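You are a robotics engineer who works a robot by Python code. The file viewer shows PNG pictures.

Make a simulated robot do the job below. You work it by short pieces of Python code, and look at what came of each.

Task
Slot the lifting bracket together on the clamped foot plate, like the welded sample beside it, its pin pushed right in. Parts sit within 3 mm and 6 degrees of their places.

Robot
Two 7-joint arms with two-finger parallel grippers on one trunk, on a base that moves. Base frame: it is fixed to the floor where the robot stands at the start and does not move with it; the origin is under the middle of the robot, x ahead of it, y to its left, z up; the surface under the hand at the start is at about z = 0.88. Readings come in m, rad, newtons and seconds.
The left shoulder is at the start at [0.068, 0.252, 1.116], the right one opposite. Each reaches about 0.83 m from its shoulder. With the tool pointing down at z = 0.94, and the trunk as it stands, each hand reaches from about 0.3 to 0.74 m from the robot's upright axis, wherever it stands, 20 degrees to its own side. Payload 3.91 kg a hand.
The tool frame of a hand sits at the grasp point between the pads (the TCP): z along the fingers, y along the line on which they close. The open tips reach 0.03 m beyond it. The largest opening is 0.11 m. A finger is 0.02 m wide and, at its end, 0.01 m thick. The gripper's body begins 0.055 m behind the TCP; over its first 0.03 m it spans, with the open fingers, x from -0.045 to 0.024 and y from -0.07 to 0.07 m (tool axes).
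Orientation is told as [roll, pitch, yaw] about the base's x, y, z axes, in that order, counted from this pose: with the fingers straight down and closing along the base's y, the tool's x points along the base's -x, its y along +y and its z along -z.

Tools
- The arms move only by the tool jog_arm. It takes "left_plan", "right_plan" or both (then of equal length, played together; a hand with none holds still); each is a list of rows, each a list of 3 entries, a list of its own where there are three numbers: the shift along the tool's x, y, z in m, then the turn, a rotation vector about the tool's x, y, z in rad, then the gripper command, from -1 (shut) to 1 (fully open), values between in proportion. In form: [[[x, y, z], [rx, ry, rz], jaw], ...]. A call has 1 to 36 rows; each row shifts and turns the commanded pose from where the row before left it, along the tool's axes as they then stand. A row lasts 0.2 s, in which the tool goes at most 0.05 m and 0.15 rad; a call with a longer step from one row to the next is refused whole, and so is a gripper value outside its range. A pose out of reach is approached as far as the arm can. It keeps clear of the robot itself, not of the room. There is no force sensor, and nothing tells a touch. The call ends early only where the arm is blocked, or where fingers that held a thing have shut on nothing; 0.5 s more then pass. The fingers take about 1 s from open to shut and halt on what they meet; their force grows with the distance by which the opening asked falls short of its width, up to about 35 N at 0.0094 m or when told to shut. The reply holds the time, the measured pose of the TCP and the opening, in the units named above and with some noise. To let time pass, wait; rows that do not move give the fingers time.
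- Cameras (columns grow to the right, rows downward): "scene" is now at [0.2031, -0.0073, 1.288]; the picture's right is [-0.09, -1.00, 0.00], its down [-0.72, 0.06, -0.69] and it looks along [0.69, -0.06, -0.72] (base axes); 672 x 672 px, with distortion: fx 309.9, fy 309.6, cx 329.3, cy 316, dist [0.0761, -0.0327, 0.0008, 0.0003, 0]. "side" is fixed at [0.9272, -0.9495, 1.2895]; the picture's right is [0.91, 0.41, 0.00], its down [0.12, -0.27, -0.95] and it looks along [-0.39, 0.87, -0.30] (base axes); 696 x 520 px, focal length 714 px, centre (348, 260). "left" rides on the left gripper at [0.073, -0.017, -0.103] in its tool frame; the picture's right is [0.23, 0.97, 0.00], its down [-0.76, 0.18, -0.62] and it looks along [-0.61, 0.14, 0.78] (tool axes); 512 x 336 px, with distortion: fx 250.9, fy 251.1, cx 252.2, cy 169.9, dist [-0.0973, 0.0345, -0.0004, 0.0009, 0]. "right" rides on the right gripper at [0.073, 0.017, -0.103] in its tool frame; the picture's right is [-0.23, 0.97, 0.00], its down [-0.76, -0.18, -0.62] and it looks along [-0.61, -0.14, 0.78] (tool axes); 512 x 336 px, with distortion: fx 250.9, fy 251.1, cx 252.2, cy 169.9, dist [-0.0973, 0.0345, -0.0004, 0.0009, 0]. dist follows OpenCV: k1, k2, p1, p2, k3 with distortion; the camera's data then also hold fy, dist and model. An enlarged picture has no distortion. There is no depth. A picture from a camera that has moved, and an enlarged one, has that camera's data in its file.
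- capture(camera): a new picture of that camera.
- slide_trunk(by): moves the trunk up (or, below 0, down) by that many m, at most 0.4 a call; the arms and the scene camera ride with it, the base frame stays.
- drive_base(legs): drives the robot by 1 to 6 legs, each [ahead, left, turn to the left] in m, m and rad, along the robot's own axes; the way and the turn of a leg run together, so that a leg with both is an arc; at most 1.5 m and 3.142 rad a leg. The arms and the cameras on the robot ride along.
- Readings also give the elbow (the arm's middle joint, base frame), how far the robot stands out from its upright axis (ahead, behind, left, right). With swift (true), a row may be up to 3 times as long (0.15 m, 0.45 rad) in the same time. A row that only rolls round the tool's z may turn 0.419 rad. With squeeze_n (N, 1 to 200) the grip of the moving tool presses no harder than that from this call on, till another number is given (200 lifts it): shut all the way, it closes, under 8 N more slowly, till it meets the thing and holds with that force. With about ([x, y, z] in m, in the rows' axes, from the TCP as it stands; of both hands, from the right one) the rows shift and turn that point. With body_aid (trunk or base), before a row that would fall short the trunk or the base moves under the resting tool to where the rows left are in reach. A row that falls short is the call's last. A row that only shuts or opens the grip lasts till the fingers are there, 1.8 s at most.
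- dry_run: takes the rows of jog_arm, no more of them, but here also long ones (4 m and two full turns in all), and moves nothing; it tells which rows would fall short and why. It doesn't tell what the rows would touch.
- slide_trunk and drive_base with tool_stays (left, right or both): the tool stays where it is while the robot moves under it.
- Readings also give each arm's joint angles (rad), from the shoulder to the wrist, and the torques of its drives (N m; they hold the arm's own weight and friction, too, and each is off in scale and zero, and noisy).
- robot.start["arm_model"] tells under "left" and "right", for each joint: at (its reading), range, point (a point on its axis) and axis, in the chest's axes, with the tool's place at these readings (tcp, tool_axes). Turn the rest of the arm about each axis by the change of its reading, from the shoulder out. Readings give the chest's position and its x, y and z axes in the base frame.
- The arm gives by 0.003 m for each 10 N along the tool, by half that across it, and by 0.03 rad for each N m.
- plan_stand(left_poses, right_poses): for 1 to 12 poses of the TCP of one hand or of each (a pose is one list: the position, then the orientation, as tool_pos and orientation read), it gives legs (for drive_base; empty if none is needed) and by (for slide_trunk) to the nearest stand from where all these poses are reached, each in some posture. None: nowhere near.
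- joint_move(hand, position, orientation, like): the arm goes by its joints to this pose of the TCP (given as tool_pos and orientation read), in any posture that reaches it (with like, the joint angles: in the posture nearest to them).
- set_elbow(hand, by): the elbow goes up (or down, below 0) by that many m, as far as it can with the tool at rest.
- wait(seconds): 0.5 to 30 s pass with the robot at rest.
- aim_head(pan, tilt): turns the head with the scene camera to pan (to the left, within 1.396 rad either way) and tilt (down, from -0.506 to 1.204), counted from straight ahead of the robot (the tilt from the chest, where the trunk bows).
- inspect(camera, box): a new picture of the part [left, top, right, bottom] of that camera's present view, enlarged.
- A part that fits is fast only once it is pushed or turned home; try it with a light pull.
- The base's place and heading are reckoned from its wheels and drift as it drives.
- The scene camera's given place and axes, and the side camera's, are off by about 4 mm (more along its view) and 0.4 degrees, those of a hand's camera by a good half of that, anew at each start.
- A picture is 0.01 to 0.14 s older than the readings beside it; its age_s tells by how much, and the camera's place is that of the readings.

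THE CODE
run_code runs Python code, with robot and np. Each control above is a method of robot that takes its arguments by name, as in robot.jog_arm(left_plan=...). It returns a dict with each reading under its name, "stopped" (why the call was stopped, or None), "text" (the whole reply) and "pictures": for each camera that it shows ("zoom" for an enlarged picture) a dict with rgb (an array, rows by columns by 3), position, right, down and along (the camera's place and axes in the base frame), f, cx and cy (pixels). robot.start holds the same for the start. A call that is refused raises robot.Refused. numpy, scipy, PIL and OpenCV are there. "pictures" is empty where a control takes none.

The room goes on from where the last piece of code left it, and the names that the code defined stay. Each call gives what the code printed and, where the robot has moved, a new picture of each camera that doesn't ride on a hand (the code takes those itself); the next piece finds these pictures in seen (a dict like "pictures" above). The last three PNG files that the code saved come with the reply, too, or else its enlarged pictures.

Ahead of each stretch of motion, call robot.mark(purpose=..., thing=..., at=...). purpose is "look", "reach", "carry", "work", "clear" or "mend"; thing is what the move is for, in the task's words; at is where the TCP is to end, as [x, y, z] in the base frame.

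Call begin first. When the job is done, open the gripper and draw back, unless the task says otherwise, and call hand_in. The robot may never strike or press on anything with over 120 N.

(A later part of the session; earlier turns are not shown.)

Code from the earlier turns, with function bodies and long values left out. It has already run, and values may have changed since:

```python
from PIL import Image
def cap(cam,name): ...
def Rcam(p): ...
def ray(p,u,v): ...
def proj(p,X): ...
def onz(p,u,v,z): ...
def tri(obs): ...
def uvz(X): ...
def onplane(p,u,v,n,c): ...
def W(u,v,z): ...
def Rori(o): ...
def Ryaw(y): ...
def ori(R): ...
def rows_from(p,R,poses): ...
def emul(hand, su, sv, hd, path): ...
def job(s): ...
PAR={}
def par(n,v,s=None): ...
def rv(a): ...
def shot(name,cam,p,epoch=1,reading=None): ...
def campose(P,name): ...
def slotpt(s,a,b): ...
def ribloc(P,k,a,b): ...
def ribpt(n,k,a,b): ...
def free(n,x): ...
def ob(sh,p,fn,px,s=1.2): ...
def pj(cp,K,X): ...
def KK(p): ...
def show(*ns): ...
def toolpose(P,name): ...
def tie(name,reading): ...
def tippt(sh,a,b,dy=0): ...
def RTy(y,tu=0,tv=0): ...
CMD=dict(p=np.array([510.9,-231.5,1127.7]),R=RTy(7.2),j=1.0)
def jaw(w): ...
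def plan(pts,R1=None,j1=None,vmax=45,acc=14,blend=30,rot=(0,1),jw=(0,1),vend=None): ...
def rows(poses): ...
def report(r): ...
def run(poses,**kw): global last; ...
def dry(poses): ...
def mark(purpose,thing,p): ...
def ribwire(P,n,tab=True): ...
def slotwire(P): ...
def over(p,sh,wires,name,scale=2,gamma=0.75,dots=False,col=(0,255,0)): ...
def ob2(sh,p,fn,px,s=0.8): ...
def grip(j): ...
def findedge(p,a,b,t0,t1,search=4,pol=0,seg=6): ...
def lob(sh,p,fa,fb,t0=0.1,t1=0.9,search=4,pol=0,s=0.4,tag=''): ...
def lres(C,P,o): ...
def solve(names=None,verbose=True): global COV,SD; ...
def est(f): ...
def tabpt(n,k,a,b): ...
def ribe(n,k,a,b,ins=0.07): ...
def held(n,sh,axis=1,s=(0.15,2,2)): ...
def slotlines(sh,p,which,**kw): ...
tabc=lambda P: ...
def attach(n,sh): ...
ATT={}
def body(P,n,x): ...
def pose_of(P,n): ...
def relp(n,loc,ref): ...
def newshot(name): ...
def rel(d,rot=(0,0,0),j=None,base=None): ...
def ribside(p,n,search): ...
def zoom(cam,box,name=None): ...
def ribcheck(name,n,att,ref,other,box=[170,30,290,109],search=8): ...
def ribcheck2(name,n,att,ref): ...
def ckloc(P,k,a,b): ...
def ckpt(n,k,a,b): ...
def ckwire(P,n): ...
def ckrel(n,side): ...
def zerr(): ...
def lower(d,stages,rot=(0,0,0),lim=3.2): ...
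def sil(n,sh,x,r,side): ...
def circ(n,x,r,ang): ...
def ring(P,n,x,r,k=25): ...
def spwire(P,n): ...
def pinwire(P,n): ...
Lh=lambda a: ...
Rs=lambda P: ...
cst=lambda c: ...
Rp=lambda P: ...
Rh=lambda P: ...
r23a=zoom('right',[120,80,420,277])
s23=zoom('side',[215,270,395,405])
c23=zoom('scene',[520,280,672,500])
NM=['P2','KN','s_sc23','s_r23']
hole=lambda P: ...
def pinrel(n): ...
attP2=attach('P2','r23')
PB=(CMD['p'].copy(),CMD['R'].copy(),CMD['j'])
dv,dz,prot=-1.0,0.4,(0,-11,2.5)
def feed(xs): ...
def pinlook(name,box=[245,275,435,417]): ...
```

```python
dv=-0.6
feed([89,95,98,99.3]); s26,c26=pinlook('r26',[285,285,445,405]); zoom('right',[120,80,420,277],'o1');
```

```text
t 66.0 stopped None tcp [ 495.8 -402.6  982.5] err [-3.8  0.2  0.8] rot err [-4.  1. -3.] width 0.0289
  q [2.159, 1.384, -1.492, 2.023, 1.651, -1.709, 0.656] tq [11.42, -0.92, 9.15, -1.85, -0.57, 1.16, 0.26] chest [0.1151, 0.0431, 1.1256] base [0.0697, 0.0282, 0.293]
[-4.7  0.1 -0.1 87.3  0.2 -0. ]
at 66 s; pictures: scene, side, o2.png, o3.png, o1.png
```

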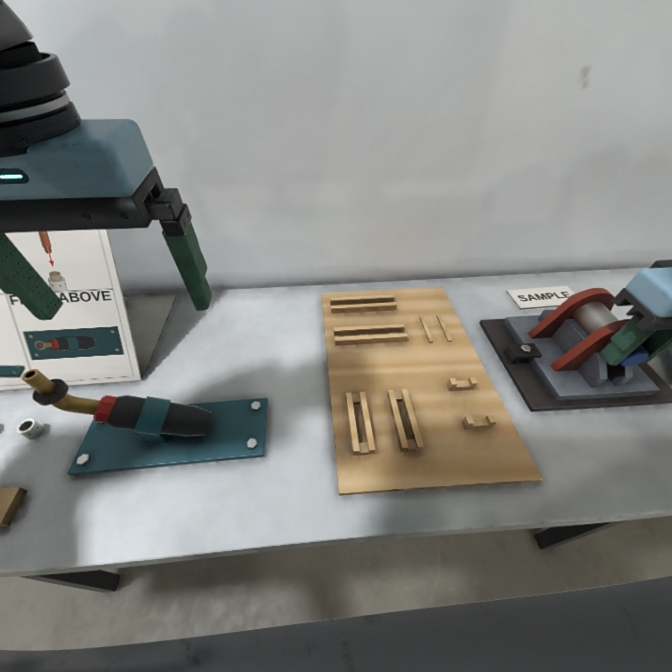

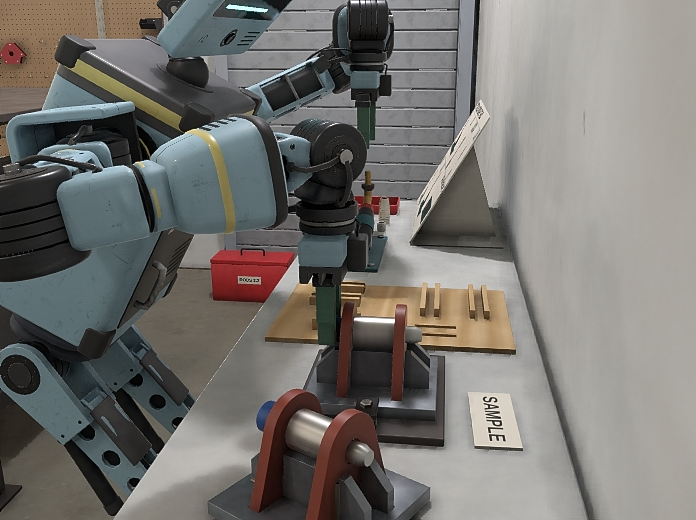

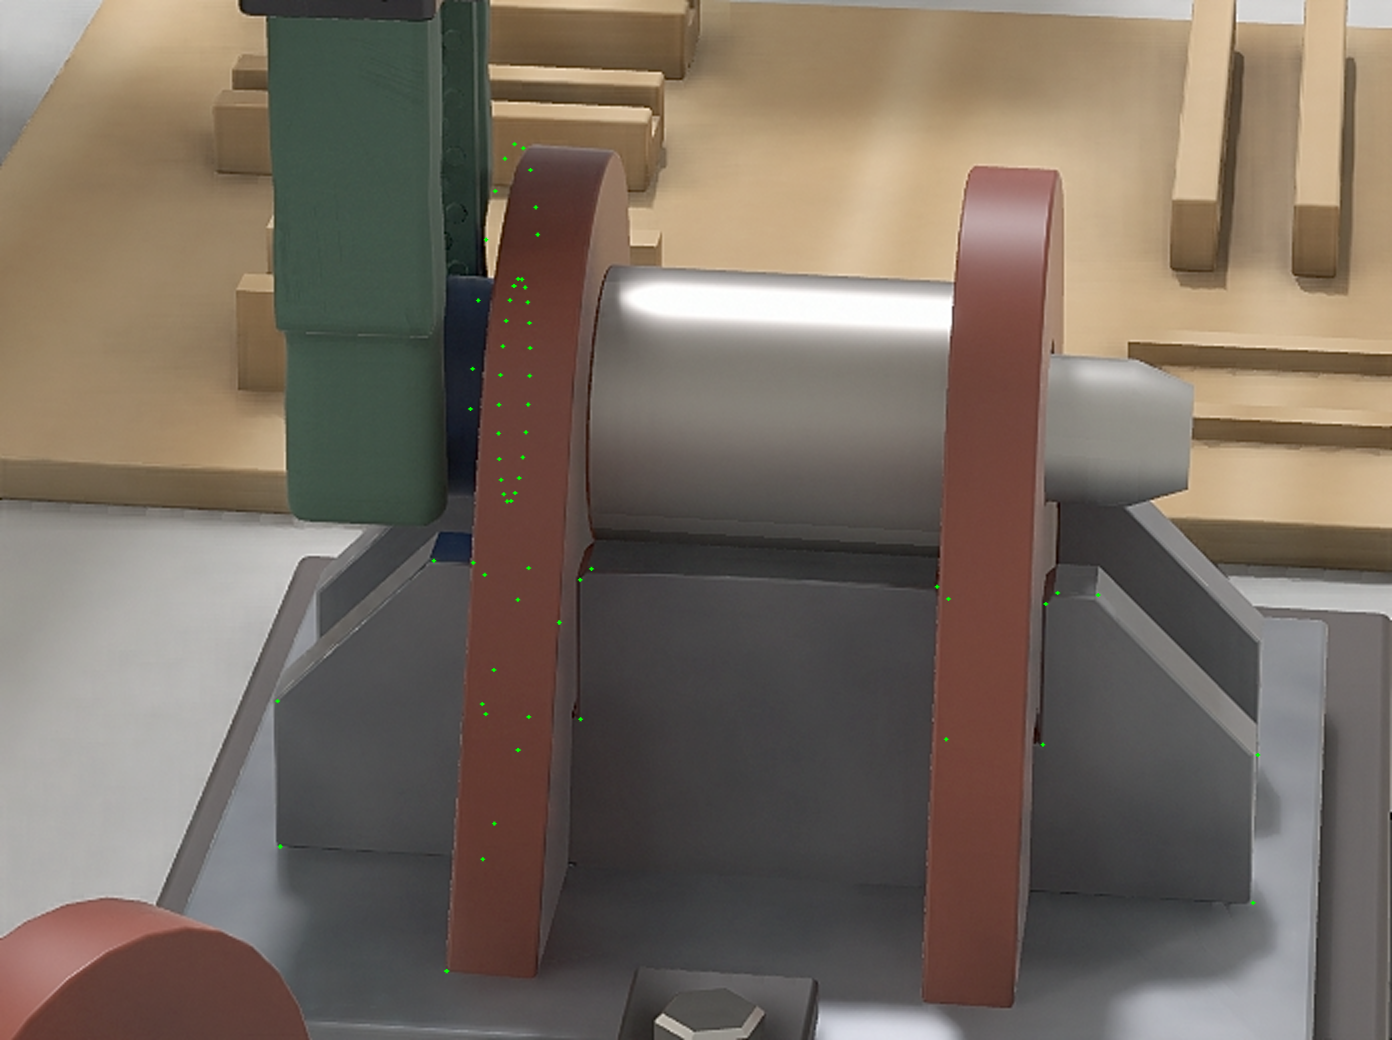

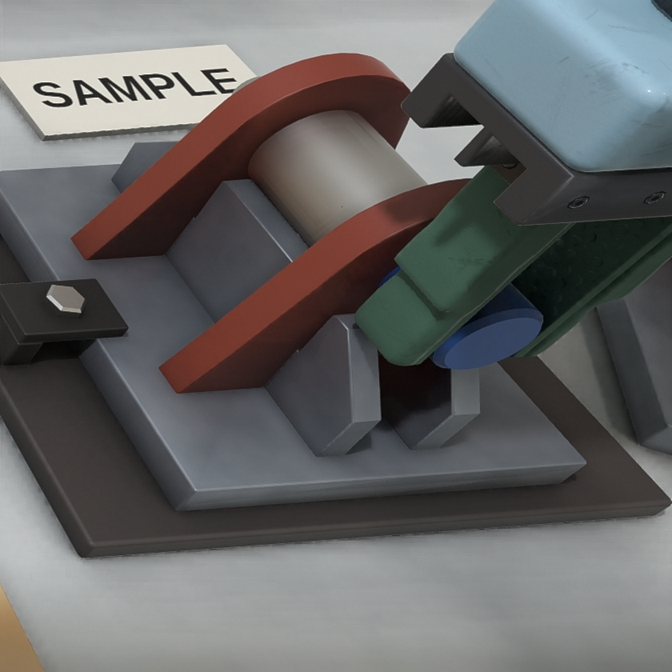

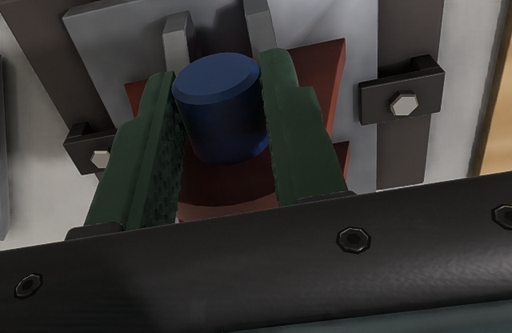

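```python
mark('clear','pin of the lifting bracket',(440,-403,1075))
r=run([rel((-1.3,0,0)),rel((-1.3,0,0),j=jaw(56))])
ps=plan([(CMD['p'][0]-25,CMD['p'][1],1000),(440,-403,1075)],j1=jaw(90),blend=[(18,40)],jw=(0.3,1))
if dry(ps): r=run(ps)
```

```text
t 67.3 stopped None tcp [ 497.5 -403.7  982.4] err [-0.8 -0.8  0.7] rot err [6.  1.  0.1] width 0.0562
  q [2.157, 1.389, -1.491, 2.023, 1.656, -1.702, 0.651] tq [9.59, 0.46, 7.19, -1.32, -0.04, 0.14, 0.32] chest [0.1156, 0.0442, 1.1243] base [0.0698, 0.0283, 0.293]
6 rows: every row is in reach
t 68.9 stopped None tcp [ 437.6 -403.3 1075.9] err [-2.4 -0.3  0.9] rot err [ 4.   1.  -1.9] width 0.0902
  q [2.299, 1.459, -1.306, 2.119, 1.862, -1.962, 0.735] tq [7.88, -2.06, 6.5, -2.66, 0.1, -0.01, 0.32] chest [0.1155, 0.0441, 1.1243] base [0.0698, 0.0283, 0.293]
at 69 s; pictures: scene, side
```

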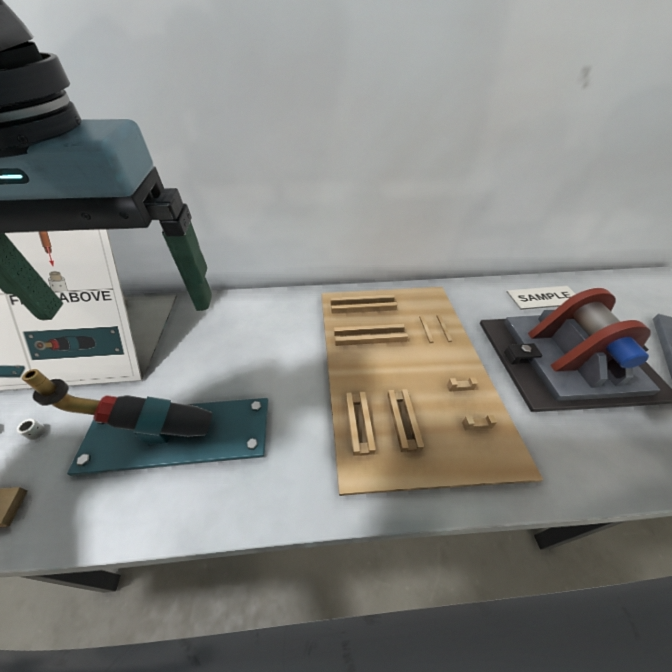

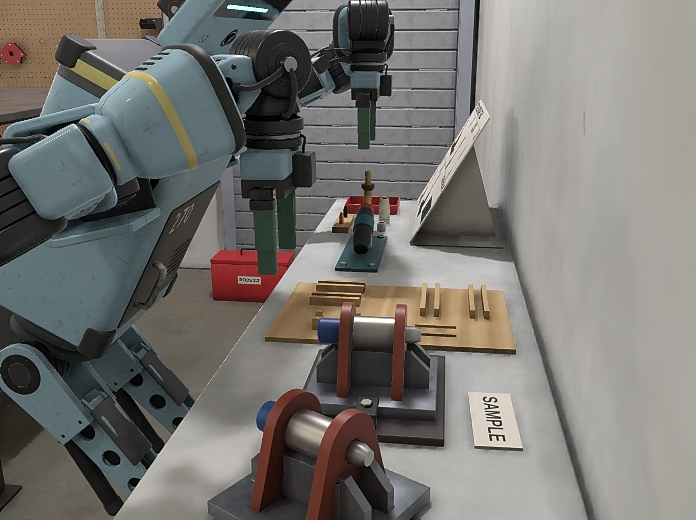

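```python
P=dict(PAR); pl=PAR['plate']; H=PAR['rib'][9]; hh=PAR['ck'][2]
def nom(n,x): P[n]=np.r_[body(PAR,'plate',x),0,0,pl[3]]
nom('nA',[0,17,H]); nom('nB',[0,-17,H]); nom('nN',[-31,0,hh]); nom('nF',[31,0,hh]); nom('nS',[0,0,hh]); nom('nP',[-37,0,hh]); P['pin']=np.array([27.5,15,92,9.8,8,7])
sF=zoom('side',[295,290,450,406]); cF=zoom('scene',[510,265,672,427]); shot('scF','scene',cF)
over(sF,'side',ribwire(P,'nB',False)[1:]+ckwire(P,'nN')[::2]+ckwire(P,'nF')[::2]+pinwire(P,'nP')[:1]+pinwire(P,'nP')[4:]+spwire(P,'nS')[::2],'o2',dots=True)
over(cF,'scF',[],'o3',scale=1.5); zoom('right',[110,20,400,210],'o1');
```

```text
at 69 s; pictures: o2.png, o3.png, o1.png
```

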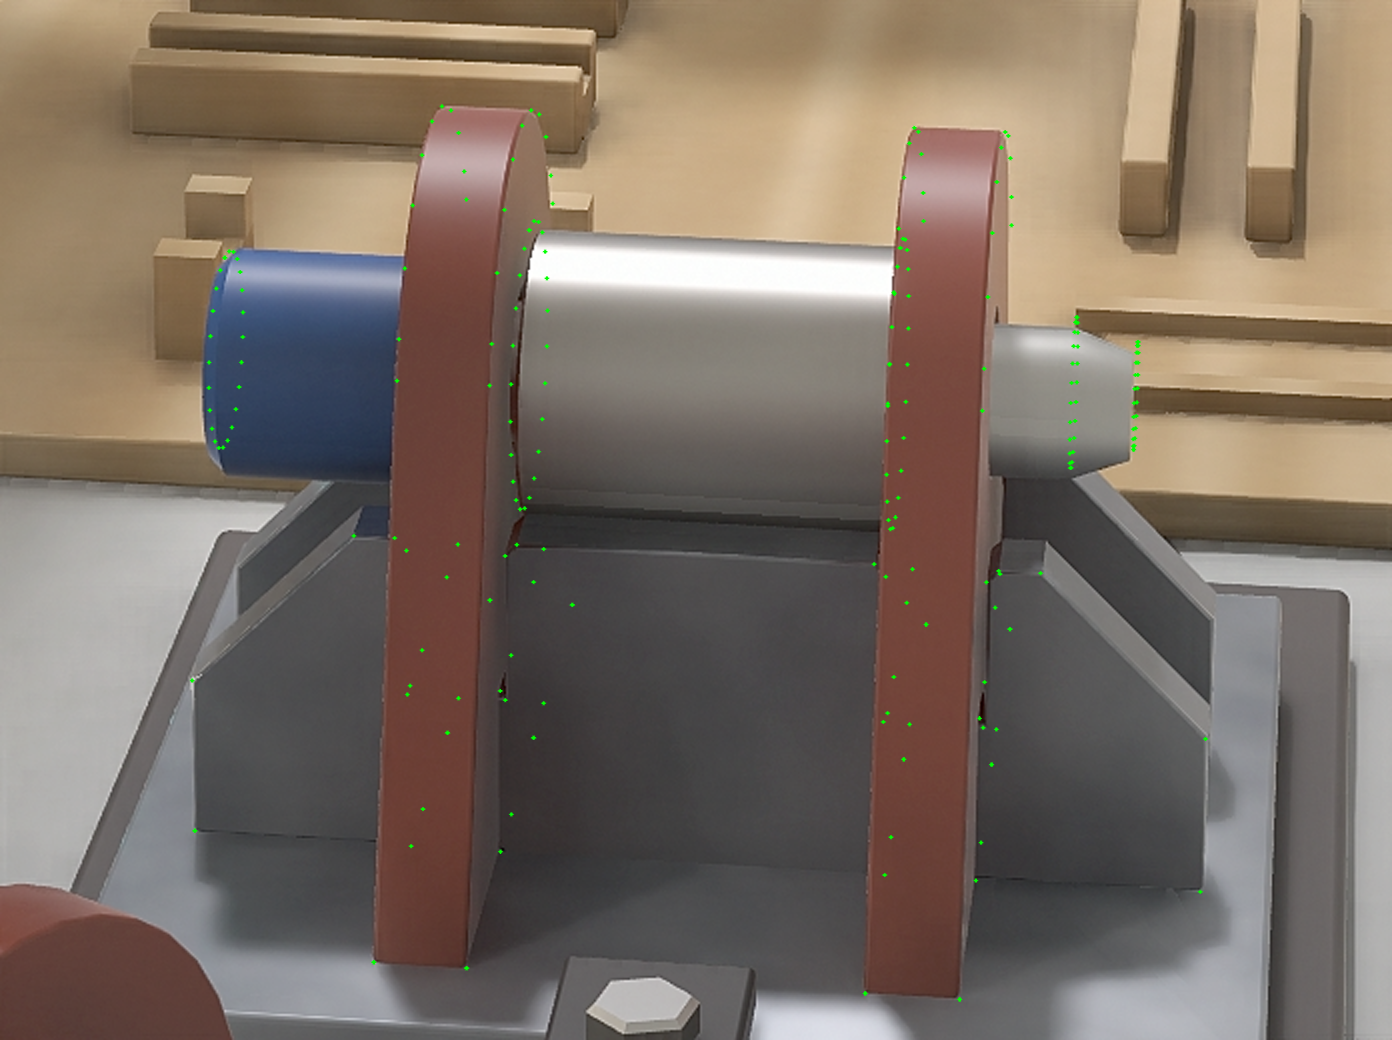

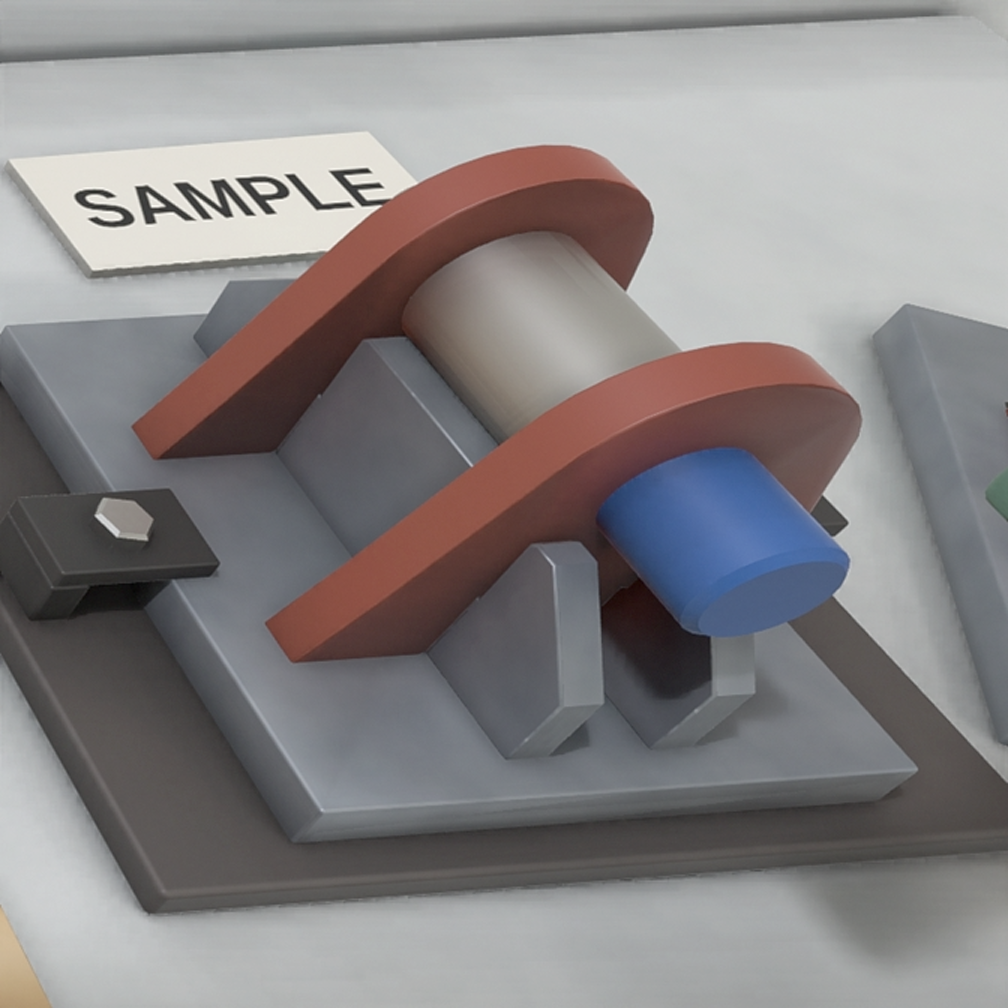

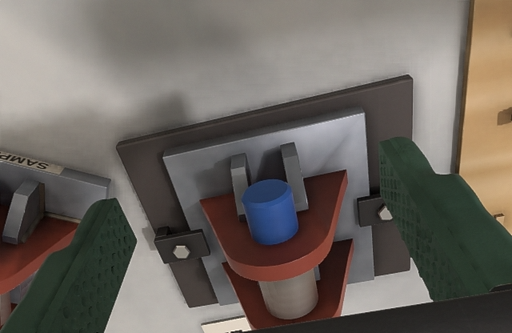

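Request:
hand_in()

```text
Handed in.
```

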